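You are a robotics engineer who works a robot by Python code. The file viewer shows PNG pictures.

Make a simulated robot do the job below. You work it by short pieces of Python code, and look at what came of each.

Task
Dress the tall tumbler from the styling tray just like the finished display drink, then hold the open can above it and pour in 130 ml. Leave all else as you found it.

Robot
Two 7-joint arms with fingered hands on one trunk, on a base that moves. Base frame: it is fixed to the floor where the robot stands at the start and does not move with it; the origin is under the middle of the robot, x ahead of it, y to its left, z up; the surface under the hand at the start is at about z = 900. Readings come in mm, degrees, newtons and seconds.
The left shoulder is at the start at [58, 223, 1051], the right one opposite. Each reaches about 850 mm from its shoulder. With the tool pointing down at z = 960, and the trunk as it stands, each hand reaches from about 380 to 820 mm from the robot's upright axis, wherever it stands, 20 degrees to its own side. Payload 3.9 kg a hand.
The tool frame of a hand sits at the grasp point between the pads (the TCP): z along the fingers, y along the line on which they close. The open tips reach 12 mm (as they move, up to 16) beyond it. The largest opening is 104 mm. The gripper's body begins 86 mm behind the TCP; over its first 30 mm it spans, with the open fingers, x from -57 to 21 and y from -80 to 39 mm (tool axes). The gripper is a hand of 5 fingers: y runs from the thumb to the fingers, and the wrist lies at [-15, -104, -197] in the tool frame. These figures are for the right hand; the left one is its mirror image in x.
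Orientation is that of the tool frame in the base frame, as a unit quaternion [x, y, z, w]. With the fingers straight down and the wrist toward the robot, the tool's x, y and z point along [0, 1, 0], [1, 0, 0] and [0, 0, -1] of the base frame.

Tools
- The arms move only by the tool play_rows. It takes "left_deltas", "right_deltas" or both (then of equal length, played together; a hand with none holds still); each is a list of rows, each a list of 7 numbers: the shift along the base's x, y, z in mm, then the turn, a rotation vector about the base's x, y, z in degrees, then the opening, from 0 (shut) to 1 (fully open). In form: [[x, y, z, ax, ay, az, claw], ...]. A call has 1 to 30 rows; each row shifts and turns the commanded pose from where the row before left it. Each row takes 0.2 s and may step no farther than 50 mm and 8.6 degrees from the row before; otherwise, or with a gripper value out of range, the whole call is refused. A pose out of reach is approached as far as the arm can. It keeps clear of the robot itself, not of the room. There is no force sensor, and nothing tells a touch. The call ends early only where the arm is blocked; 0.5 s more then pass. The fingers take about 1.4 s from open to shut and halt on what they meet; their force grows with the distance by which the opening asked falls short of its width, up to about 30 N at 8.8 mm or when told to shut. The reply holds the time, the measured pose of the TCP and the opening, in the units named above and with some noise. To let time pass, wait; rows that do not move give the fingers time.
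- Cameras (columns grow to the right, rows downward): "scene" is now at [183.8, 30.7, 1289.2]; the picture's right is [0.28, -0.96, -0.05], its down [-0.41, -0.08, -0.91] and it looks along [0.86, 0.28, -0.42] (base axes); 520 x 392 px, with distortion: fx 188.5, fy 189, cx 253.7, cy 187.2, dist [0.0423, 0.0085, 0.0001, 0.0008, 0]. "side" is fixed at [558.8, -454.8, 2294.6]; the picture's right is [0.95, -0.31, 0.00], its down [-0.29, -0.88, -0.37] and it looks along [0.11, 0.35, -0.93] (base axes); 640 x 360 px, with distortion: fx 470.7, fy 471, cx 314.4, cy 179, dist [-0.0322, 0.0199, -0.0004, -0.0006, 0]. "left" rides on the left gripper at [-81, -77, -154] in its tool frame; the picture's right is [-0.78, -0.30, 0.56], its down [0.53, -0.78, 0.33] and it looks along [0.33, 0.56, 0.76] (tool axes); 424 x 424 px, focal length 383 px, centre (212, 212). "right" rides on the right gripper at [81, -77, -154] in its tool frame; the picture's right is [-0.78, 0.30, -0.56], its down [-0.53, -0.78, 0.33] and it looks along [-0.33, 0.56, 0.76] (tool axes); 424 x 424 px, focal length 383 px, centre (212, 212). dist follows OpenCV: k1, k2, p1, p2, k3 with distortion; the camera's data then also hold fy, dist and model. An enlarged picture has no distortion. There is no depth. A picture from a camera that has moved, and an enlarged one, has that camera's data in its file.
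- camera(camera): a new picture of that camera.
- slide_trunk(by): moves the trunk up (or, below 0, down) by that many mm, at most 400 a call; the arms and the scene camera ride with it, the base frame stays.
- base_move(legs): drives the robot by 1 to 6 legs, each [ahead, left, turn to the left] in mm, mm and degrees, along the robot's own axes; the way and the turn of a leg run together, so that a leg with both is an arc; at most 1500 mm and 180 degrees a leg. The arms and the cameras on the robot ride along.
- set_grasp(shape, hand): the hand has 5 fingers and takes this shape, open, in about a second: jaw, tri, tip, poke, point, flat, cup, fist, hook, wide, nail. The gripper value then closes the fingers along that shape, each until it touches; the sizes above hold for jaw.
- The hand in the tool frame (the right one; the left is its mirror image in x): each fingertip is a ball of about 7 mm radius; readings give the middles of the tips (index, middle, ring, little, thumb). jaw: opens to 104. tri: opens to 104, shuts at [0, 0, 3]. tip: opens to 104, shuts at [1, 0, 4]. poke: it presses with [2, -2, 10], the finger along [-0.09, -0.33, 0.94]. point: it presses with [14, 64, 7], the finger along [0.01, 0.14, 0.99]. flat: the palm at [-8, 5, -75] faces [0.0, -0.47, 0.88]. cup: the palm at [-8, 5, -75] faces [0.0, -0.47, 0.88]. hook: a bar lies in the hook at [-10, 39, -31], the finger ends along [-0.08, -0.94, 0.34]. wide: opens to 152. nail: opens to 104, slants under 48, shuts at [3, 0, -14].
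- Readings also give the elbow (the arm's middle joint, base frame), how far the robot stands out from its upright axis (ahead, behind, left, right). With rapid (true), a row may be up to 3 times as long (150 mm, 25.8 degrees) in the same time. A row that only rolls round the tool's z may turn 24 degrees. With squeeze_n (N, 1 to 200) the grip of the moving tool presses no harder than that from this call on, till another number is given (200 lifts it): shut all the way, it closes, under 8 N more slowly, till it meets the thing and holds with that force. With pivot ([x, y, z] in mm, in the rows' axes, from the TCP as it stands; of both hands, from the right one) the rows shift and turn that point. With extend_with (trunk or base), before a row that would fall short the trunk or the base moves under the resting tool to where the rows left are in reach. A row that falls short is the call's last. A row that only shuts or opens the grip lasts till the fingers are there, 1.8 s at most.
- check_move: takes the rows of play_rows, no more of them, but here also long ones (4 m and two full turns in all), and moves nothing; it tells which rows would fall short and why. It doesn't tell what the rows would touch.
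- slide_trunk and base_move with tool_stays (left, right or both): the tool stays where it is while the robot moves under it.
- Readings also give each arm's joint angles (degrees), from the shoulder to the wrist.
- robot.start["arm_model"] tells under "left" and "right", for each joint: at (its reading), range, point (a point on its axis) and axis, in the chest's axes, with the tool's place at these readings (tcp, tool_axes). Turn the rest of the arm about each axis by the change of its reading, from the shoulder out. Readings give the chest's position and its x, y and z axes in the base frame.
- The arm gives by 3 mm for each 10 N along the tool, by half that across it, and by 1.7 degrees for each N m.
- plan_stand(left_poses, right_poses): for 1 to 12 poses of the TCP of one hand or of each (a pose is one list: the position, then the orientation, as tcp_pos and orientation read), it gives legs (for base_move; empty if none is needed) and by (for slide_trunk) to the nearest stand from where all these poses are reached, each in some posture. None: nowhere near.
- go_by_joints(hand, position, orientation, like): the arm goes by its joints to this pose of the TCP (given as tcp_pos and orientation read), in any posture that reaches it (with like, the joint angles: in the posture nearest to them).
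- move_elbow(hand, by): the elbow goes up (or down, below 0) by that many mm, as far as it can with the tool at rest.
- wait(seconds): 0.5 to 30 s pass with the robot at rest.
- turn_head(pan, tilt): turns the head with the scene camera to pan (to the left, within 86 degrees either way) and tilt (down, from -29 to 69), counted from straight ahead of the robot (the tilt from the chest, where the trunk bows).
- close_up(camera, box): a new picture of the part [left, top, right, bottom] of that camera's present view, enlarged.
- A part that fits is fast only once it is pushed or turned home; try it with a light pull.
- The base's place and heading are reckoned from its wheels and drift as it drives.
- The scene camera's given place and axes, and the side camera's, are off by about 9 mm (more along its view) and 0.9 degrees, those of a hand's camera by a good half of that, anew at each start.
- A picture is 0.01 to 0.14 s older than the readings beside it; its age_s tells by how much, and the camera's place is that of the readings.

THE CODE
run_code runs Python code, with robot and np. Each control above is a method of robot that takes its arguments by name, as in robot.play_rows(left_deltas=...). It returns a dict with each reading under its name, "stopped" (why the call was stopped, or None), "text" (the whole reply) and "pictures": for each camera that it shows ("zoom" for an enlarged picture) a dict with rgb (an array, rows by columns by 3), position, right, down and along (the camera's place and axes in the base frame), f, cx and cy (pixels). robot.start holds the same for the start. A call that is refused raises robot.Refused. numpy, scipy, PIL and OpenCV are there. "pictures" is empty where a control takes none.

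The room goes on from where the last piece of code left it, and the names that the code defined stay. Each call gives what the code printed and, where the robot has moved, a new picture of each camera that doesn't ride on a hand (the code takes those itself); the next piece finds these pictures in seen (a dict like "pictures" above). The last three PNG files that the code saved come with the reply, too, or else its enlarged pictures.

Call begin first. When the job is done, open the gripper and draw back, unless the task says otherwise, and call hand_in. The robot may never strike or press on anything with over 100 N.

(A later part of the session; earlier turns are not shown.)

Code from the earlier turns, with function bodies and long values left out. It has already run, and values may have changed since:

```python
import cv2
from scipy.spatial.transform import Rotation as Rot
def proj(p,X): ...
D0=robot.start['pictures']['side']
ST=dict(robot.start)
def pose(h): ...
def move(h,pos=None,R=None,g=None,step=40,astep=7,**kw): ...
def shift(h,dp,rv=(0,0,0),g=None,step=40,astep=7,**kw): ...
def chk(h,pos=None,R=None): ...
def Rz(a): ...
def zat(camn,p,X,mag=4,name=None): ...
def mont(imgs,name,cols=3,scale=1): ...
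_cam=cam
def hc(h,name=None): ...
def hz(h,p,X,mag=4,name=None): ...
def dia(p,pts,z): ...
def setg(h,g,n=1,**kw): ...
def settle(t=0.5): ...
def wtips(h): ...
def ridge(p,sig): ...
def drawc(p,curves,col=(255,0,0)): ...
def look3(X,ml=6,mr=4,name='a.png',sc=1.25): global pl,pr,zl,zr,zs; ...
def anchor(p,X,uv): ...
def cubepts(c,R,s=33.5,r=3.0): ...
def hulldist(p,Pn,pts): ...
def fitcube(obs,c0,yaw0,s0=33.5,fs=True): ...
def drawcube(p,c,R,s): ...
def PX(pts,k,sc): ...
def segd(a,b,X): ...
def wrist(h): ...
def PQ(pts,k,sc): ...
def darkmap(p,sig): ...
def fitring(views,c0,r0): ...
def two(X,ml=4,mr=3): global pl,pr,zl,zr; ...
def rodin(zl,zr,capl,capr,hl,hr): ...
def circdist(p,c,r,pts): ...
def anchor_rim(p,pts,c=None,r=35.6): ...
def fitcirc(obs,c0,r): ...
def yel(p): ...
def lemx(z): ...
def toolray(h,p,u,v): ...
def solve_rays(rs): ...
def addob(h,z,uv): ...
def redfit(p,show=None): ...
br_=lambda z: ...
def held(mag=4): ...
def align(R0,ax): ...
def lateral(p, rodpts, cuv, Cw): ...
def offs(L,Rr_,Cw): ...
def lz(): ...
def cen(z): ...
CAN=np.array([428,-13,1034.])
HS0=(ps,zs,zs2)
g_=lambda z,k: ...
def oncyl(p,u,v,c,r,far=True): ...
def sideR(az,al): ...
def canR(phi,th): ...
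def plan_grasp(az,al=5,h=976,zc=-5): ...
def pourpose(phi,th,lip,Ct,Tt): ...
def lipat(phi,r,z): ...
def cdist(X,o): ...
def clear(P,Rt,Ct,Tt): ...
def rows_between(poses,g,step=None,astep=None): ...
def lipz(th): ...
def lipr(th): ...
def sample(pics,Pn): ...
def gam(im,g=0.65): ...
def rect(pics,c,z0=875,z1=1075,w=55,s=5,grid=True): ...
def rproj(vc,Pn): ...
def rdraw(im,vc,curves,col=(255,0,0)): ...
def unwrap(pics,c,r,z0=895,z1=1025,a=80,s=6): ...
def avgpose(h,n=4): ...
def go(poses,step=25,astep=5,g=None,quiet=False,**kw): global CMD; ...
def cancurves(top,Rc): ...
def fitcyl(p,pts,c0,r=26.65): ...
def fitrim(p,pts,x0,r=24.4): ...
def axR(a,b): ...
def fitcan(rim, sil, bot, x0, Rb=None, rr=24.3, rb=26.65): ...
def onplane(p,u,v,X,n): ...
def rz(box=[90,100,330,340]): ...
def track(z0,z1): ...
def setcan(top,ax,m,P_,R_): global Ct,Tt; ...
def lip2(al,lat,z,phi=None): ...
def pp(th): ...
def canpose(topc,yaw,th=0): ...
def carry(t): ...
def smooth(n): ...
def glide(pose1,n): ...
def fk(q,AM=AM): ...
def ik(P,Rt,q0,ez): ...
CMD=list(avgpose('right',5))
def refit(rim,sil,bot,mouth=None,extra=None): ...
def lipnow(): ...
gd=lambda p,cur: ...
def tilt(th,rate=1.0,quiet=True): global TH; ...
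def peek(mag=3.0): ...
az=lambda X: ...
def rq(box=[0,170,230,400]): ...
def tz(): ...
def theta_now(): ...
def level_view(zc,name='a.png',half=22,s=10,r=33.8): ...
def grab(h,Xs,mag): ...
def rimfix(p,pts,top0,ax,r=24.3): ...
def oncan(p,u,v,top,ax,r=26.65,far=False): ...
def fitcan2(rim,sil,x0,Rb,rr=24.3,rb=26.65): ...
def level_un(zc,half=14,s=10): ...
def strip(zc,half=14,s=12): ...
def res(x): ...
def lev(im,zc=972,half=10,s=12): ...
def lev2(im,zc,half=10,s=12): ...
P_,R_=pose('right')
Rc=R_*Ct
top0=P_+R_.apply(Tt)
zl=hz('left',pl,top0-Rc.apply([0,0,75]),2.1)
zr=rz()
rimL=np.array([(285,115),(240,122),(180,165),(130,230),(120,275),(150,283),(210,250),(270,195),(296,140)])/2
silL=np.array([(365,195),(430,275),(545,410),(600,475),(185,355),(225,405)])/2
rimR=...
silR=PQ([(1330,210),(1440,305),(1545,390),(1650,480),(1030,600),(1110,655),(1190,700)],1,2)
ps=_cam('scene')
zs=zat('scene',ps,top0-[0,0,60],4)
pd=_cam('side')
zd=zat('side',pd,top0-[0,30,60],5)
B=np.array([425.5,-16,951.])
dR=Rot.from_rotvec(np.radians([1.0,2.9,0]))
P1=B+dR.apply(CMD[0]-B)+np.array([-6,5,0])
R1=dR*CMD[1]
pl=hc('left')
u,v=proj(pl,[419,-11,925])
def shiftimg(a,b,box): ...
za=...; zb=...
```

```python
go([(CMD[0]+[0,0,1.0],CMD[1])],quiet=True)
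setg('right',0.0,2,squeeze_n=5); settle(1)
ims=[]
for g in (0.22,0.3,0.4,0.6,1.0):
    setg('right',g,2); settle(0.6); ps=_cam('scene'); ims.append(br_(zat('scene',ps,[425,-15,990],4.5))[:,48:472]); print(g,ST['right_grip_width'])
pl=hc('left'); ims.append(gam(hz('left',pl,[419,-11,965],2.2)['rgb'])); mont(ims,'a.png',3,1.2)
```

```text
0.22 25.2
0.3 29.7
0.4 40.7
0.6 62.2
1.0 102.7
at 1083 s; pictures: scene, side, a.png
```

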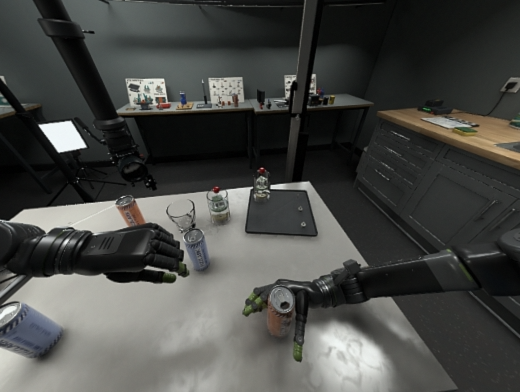

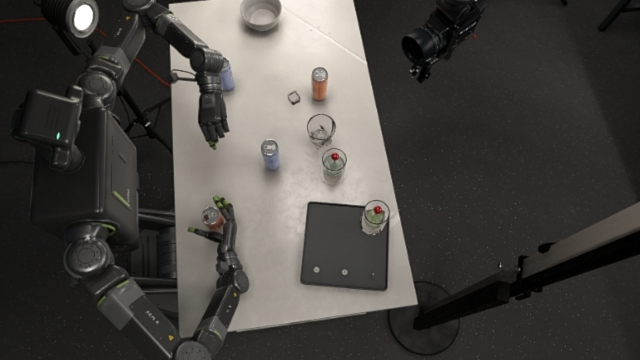

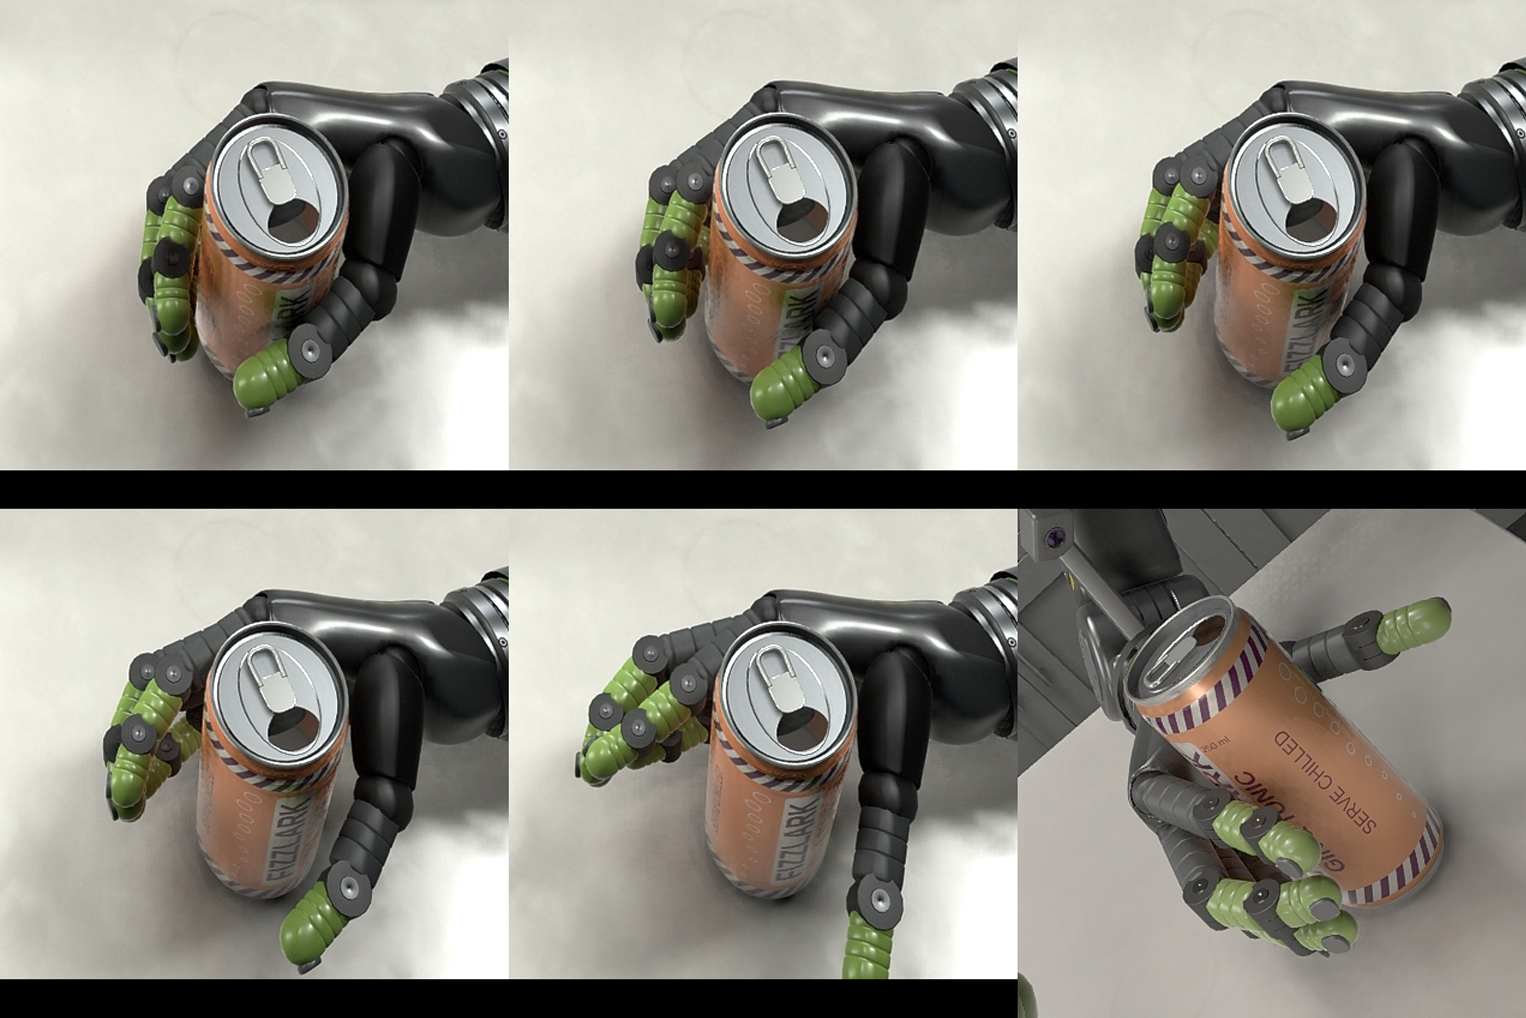

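```python
zt_=CMD[1].apply([0,0,1.]); zt_[2]=0; zt_/=np.linalg.norm(zt_)
glide((CMD[0]-40*zt_+[0,0,8],CMD[1]),6); glide((CMD[0]-60*zt_+[0,0,25],CMD[1]),7); glide((CMD[0]+[0,0,150],CMD[1]),8); print(ST['right_joint angles'])
ps=_cam('scene'); zs=zat('scene',ps,CAN,6); zs2=zat('scene',ps,CAN,12)
mont([br_(HS0[1]),br_(zs),gam(HS0[2]['rgb'],0.5),gam(zs2['rgb'],0.5)],'a.png',2,1.4)
```

```text
at [420.3 -13.4 981.3] err [-0.4 -1.7 -1. ] ang 0.6 elbow [290.2, -401.8, 1169.6] w 102.7 t 1084.7
at [ 454.2  -63.  1005.9] err [-0.2 -1.6 -1.4] ang 0.51 elbow [281.1, -404.3, 1188.0] w 102.7 t 1086.4
at [ 454.9  -61.7 1155. ] err [ 0.5 -0.3 -2.3] ang 0.51 elbow [230.3, -419.9, 1243.5] w 102.7 t 1088.4
[104.6, 69.3, -121.4, 112.7, 10.5, 57.0, 153.5]
at 1088 s; pictures: scene, side, a.png
```

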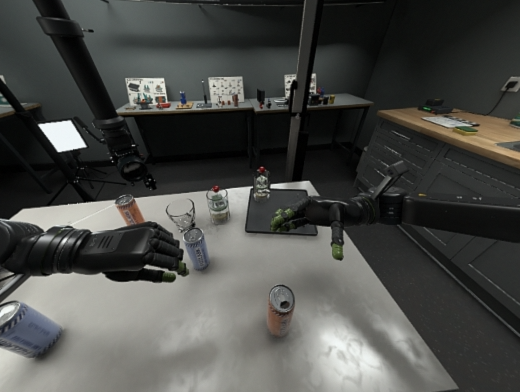

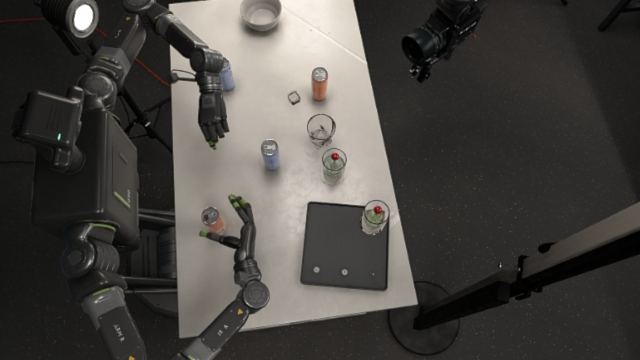

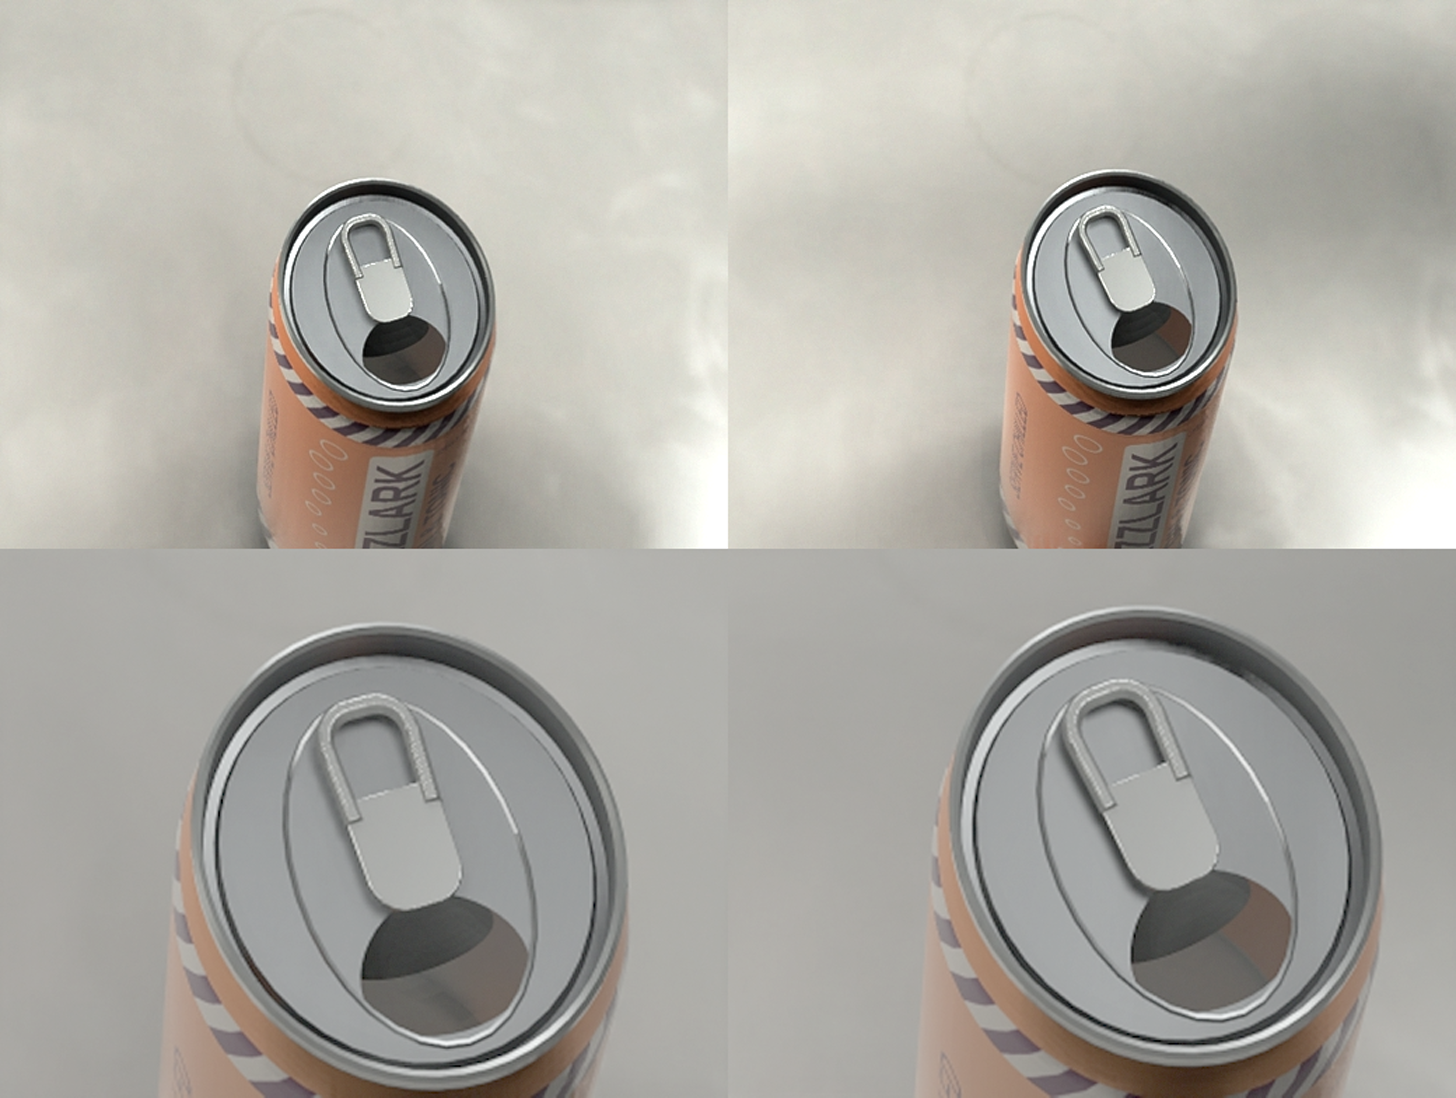

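```python
rimH=(np.array([(1140,607),(1280,665),(1372,800),(1372,920),(1300,1030),(1180,1060),(1040,990),(962,850),(985,715),(1050,635)],float)-[728,549])/1.4
for zt0 in (1034,):
    c,dm,e=dia(zs2,rimH,zt0); print(c,dm,np.abs(e).max())
    for u,v in (np.array([(1197,925),(1230,960),(1263,993)],float)-[728,549])/1.4:
        X=oncyl(zs2,u,v,c,26.3*dm/48.6); print(round((X[2]-zt0)*48.6/dm,1))
Pn=np.array([470,-260,1190.]); Rn=Rz(-45)*CMD[1]; print(chk('right',Pn,Rn)[:120])
pl_,Rl_=pose('left'); print(chk('left',[500,300,1200],Rz(35)*Rl_)[:120])
```

```text
[425.4 -22. ] 50.9 0.8080330696878448
-78.5
-81.3
-80.7
every row is in reach
right fingertips at the last pose, as now bent (base frame): [[523.0, -267.0, 1199.0], [529.0, -26
every row is in reach
left fingertips at the last pose, as now bent (base frame): [[506.0, 288.0, 1204.0], [494.0, 330.0
at 1088 s; pictures: scene, side
```

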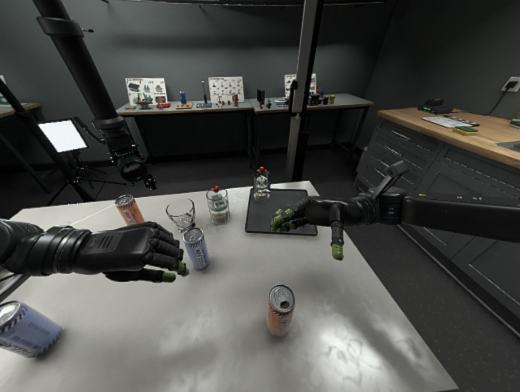

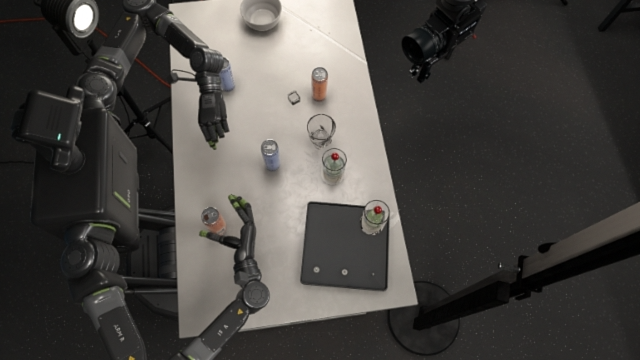

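```python
move('right',[470,-170,1200],Rz(-25)*CMD[1]); print(ST['right_elbow'])
shift('left',[0,30,100],g=1.0); settle(3); print(ST['left_elbow'],ST['left_grip_width'],ST['right_grip_width'])
pd=_cam('side'); ps=_cam('scene'); zs=zat('scene',ps,[835,-25,975],4.2)
up2=lambda p:cv2.resize(np.asarray(p['rgb'] if isinstance(p,dict) else p).astype(np.uint8)[:,140:440],None,fx=2.6,fy=2.6,interpolation=cv2.INTER_CUBIC)
mont([up2(D0),up2(pd)],'a.png',2,1); mont([gam(zs['rgb'],0.8)],'b.png',1,2.6)
```

```text
right at [ 468.7 -169.9 1201.5] err [-1.3  0.1  1.5] ang 0.19 w 102.7
[103.2, -425.6, 1211.9]
left at [ 489.6  197.8 1206.7] w 92.6
[385.1, 625.8, 1204.3] 97.8 102.7
at 1095 s; pictures: scene, side, a.png, b.png
```

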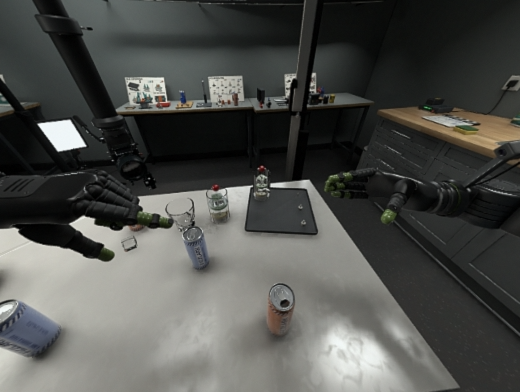

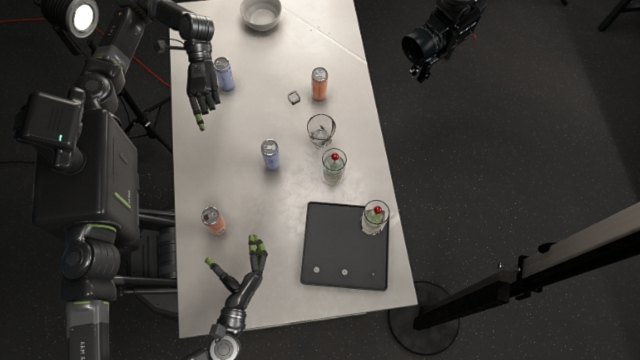

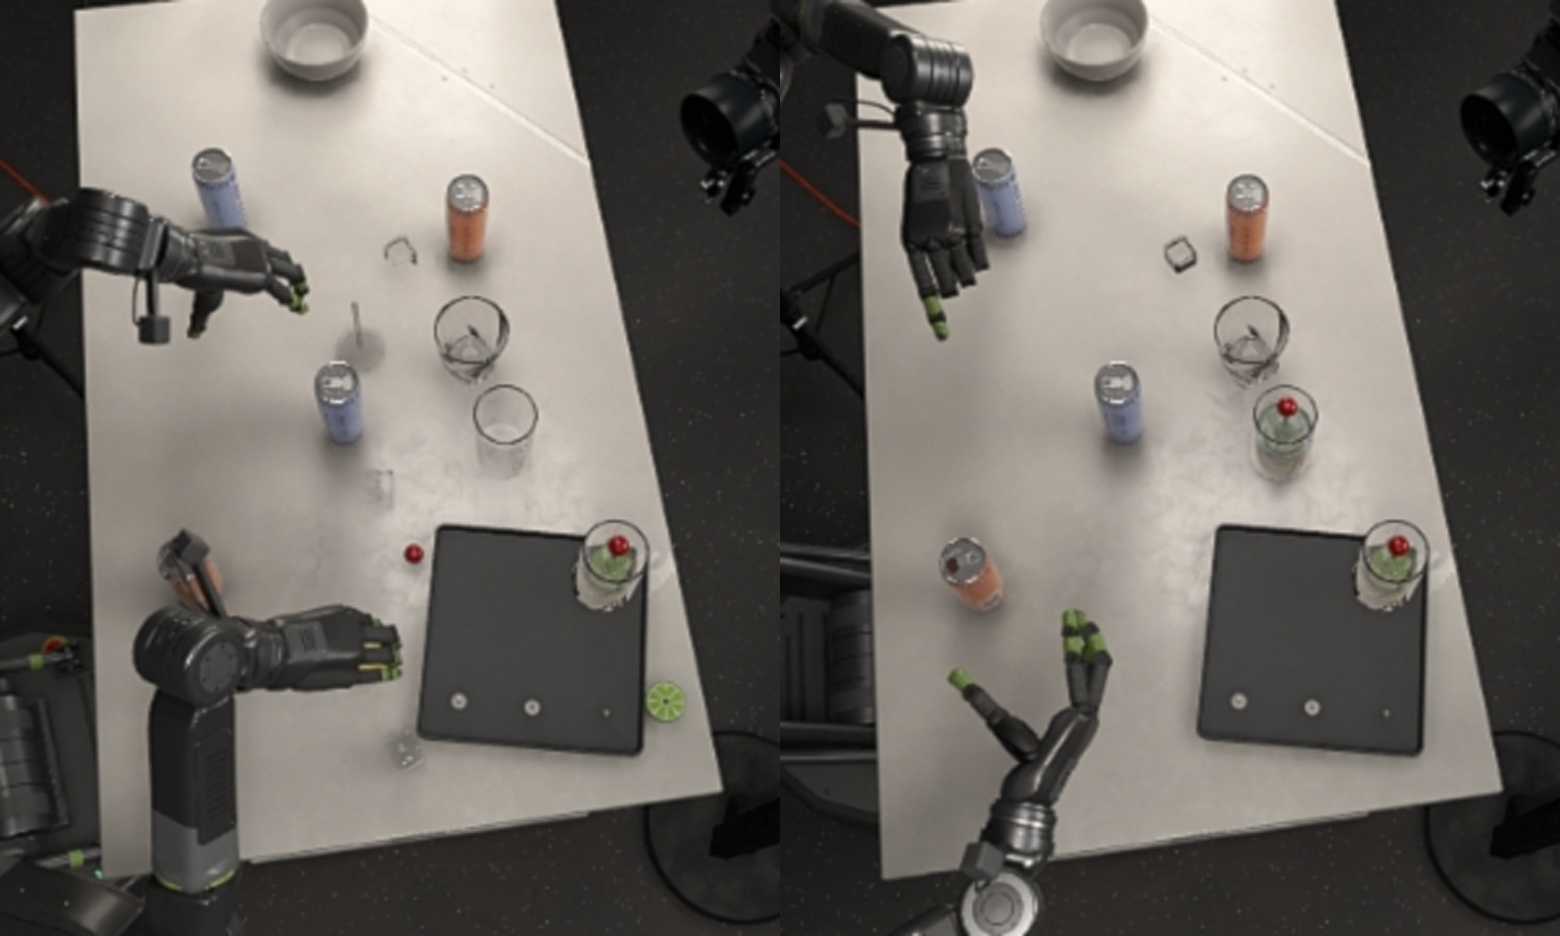

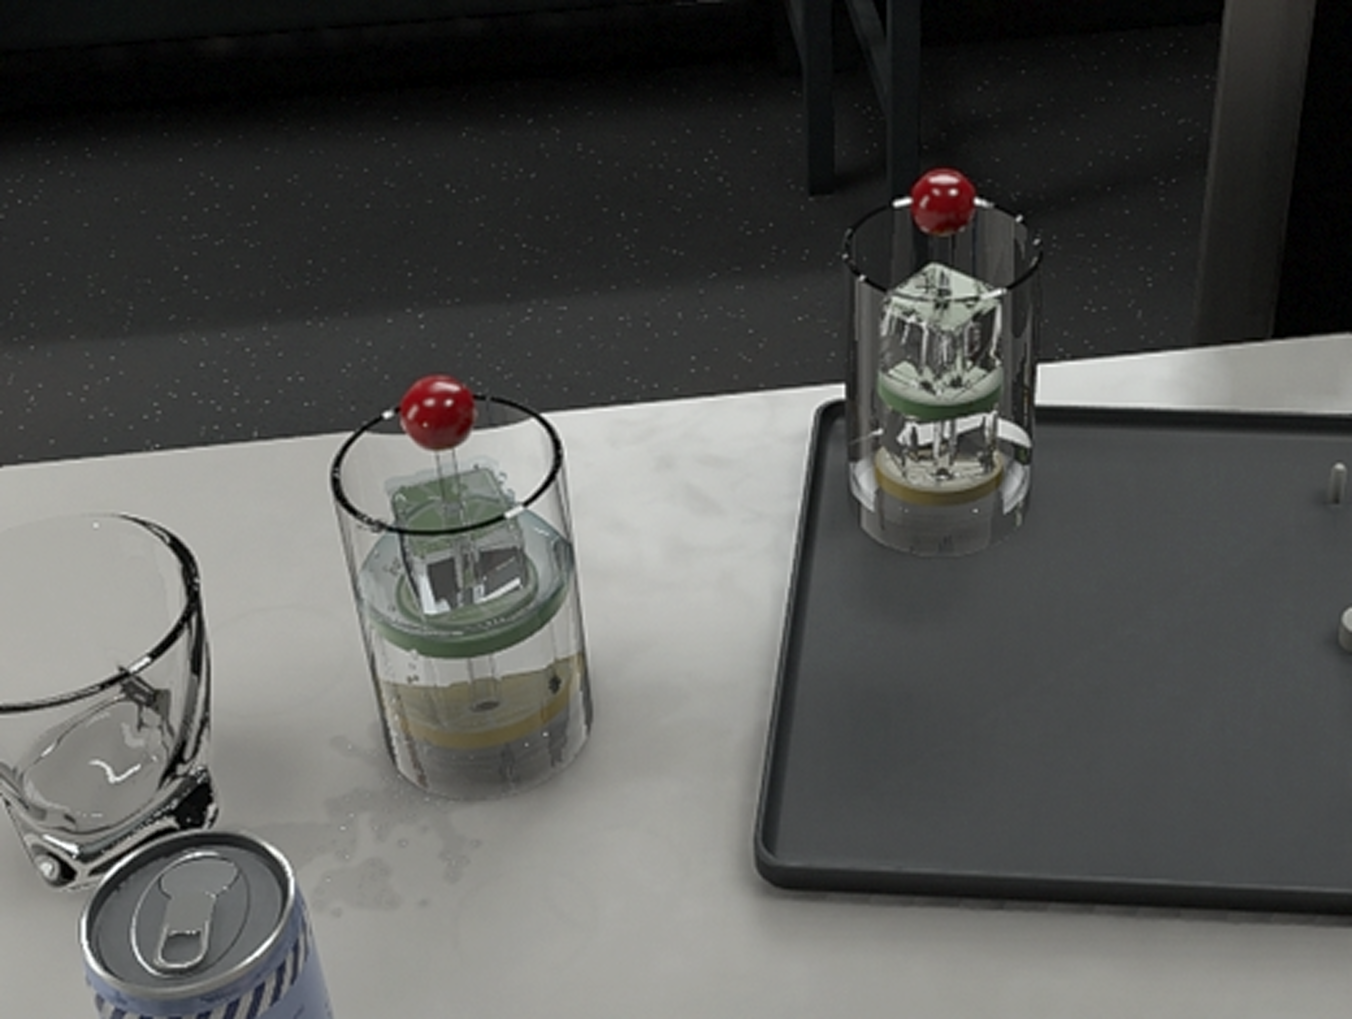

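Request:
hand_in()

```text
Handed in.
```

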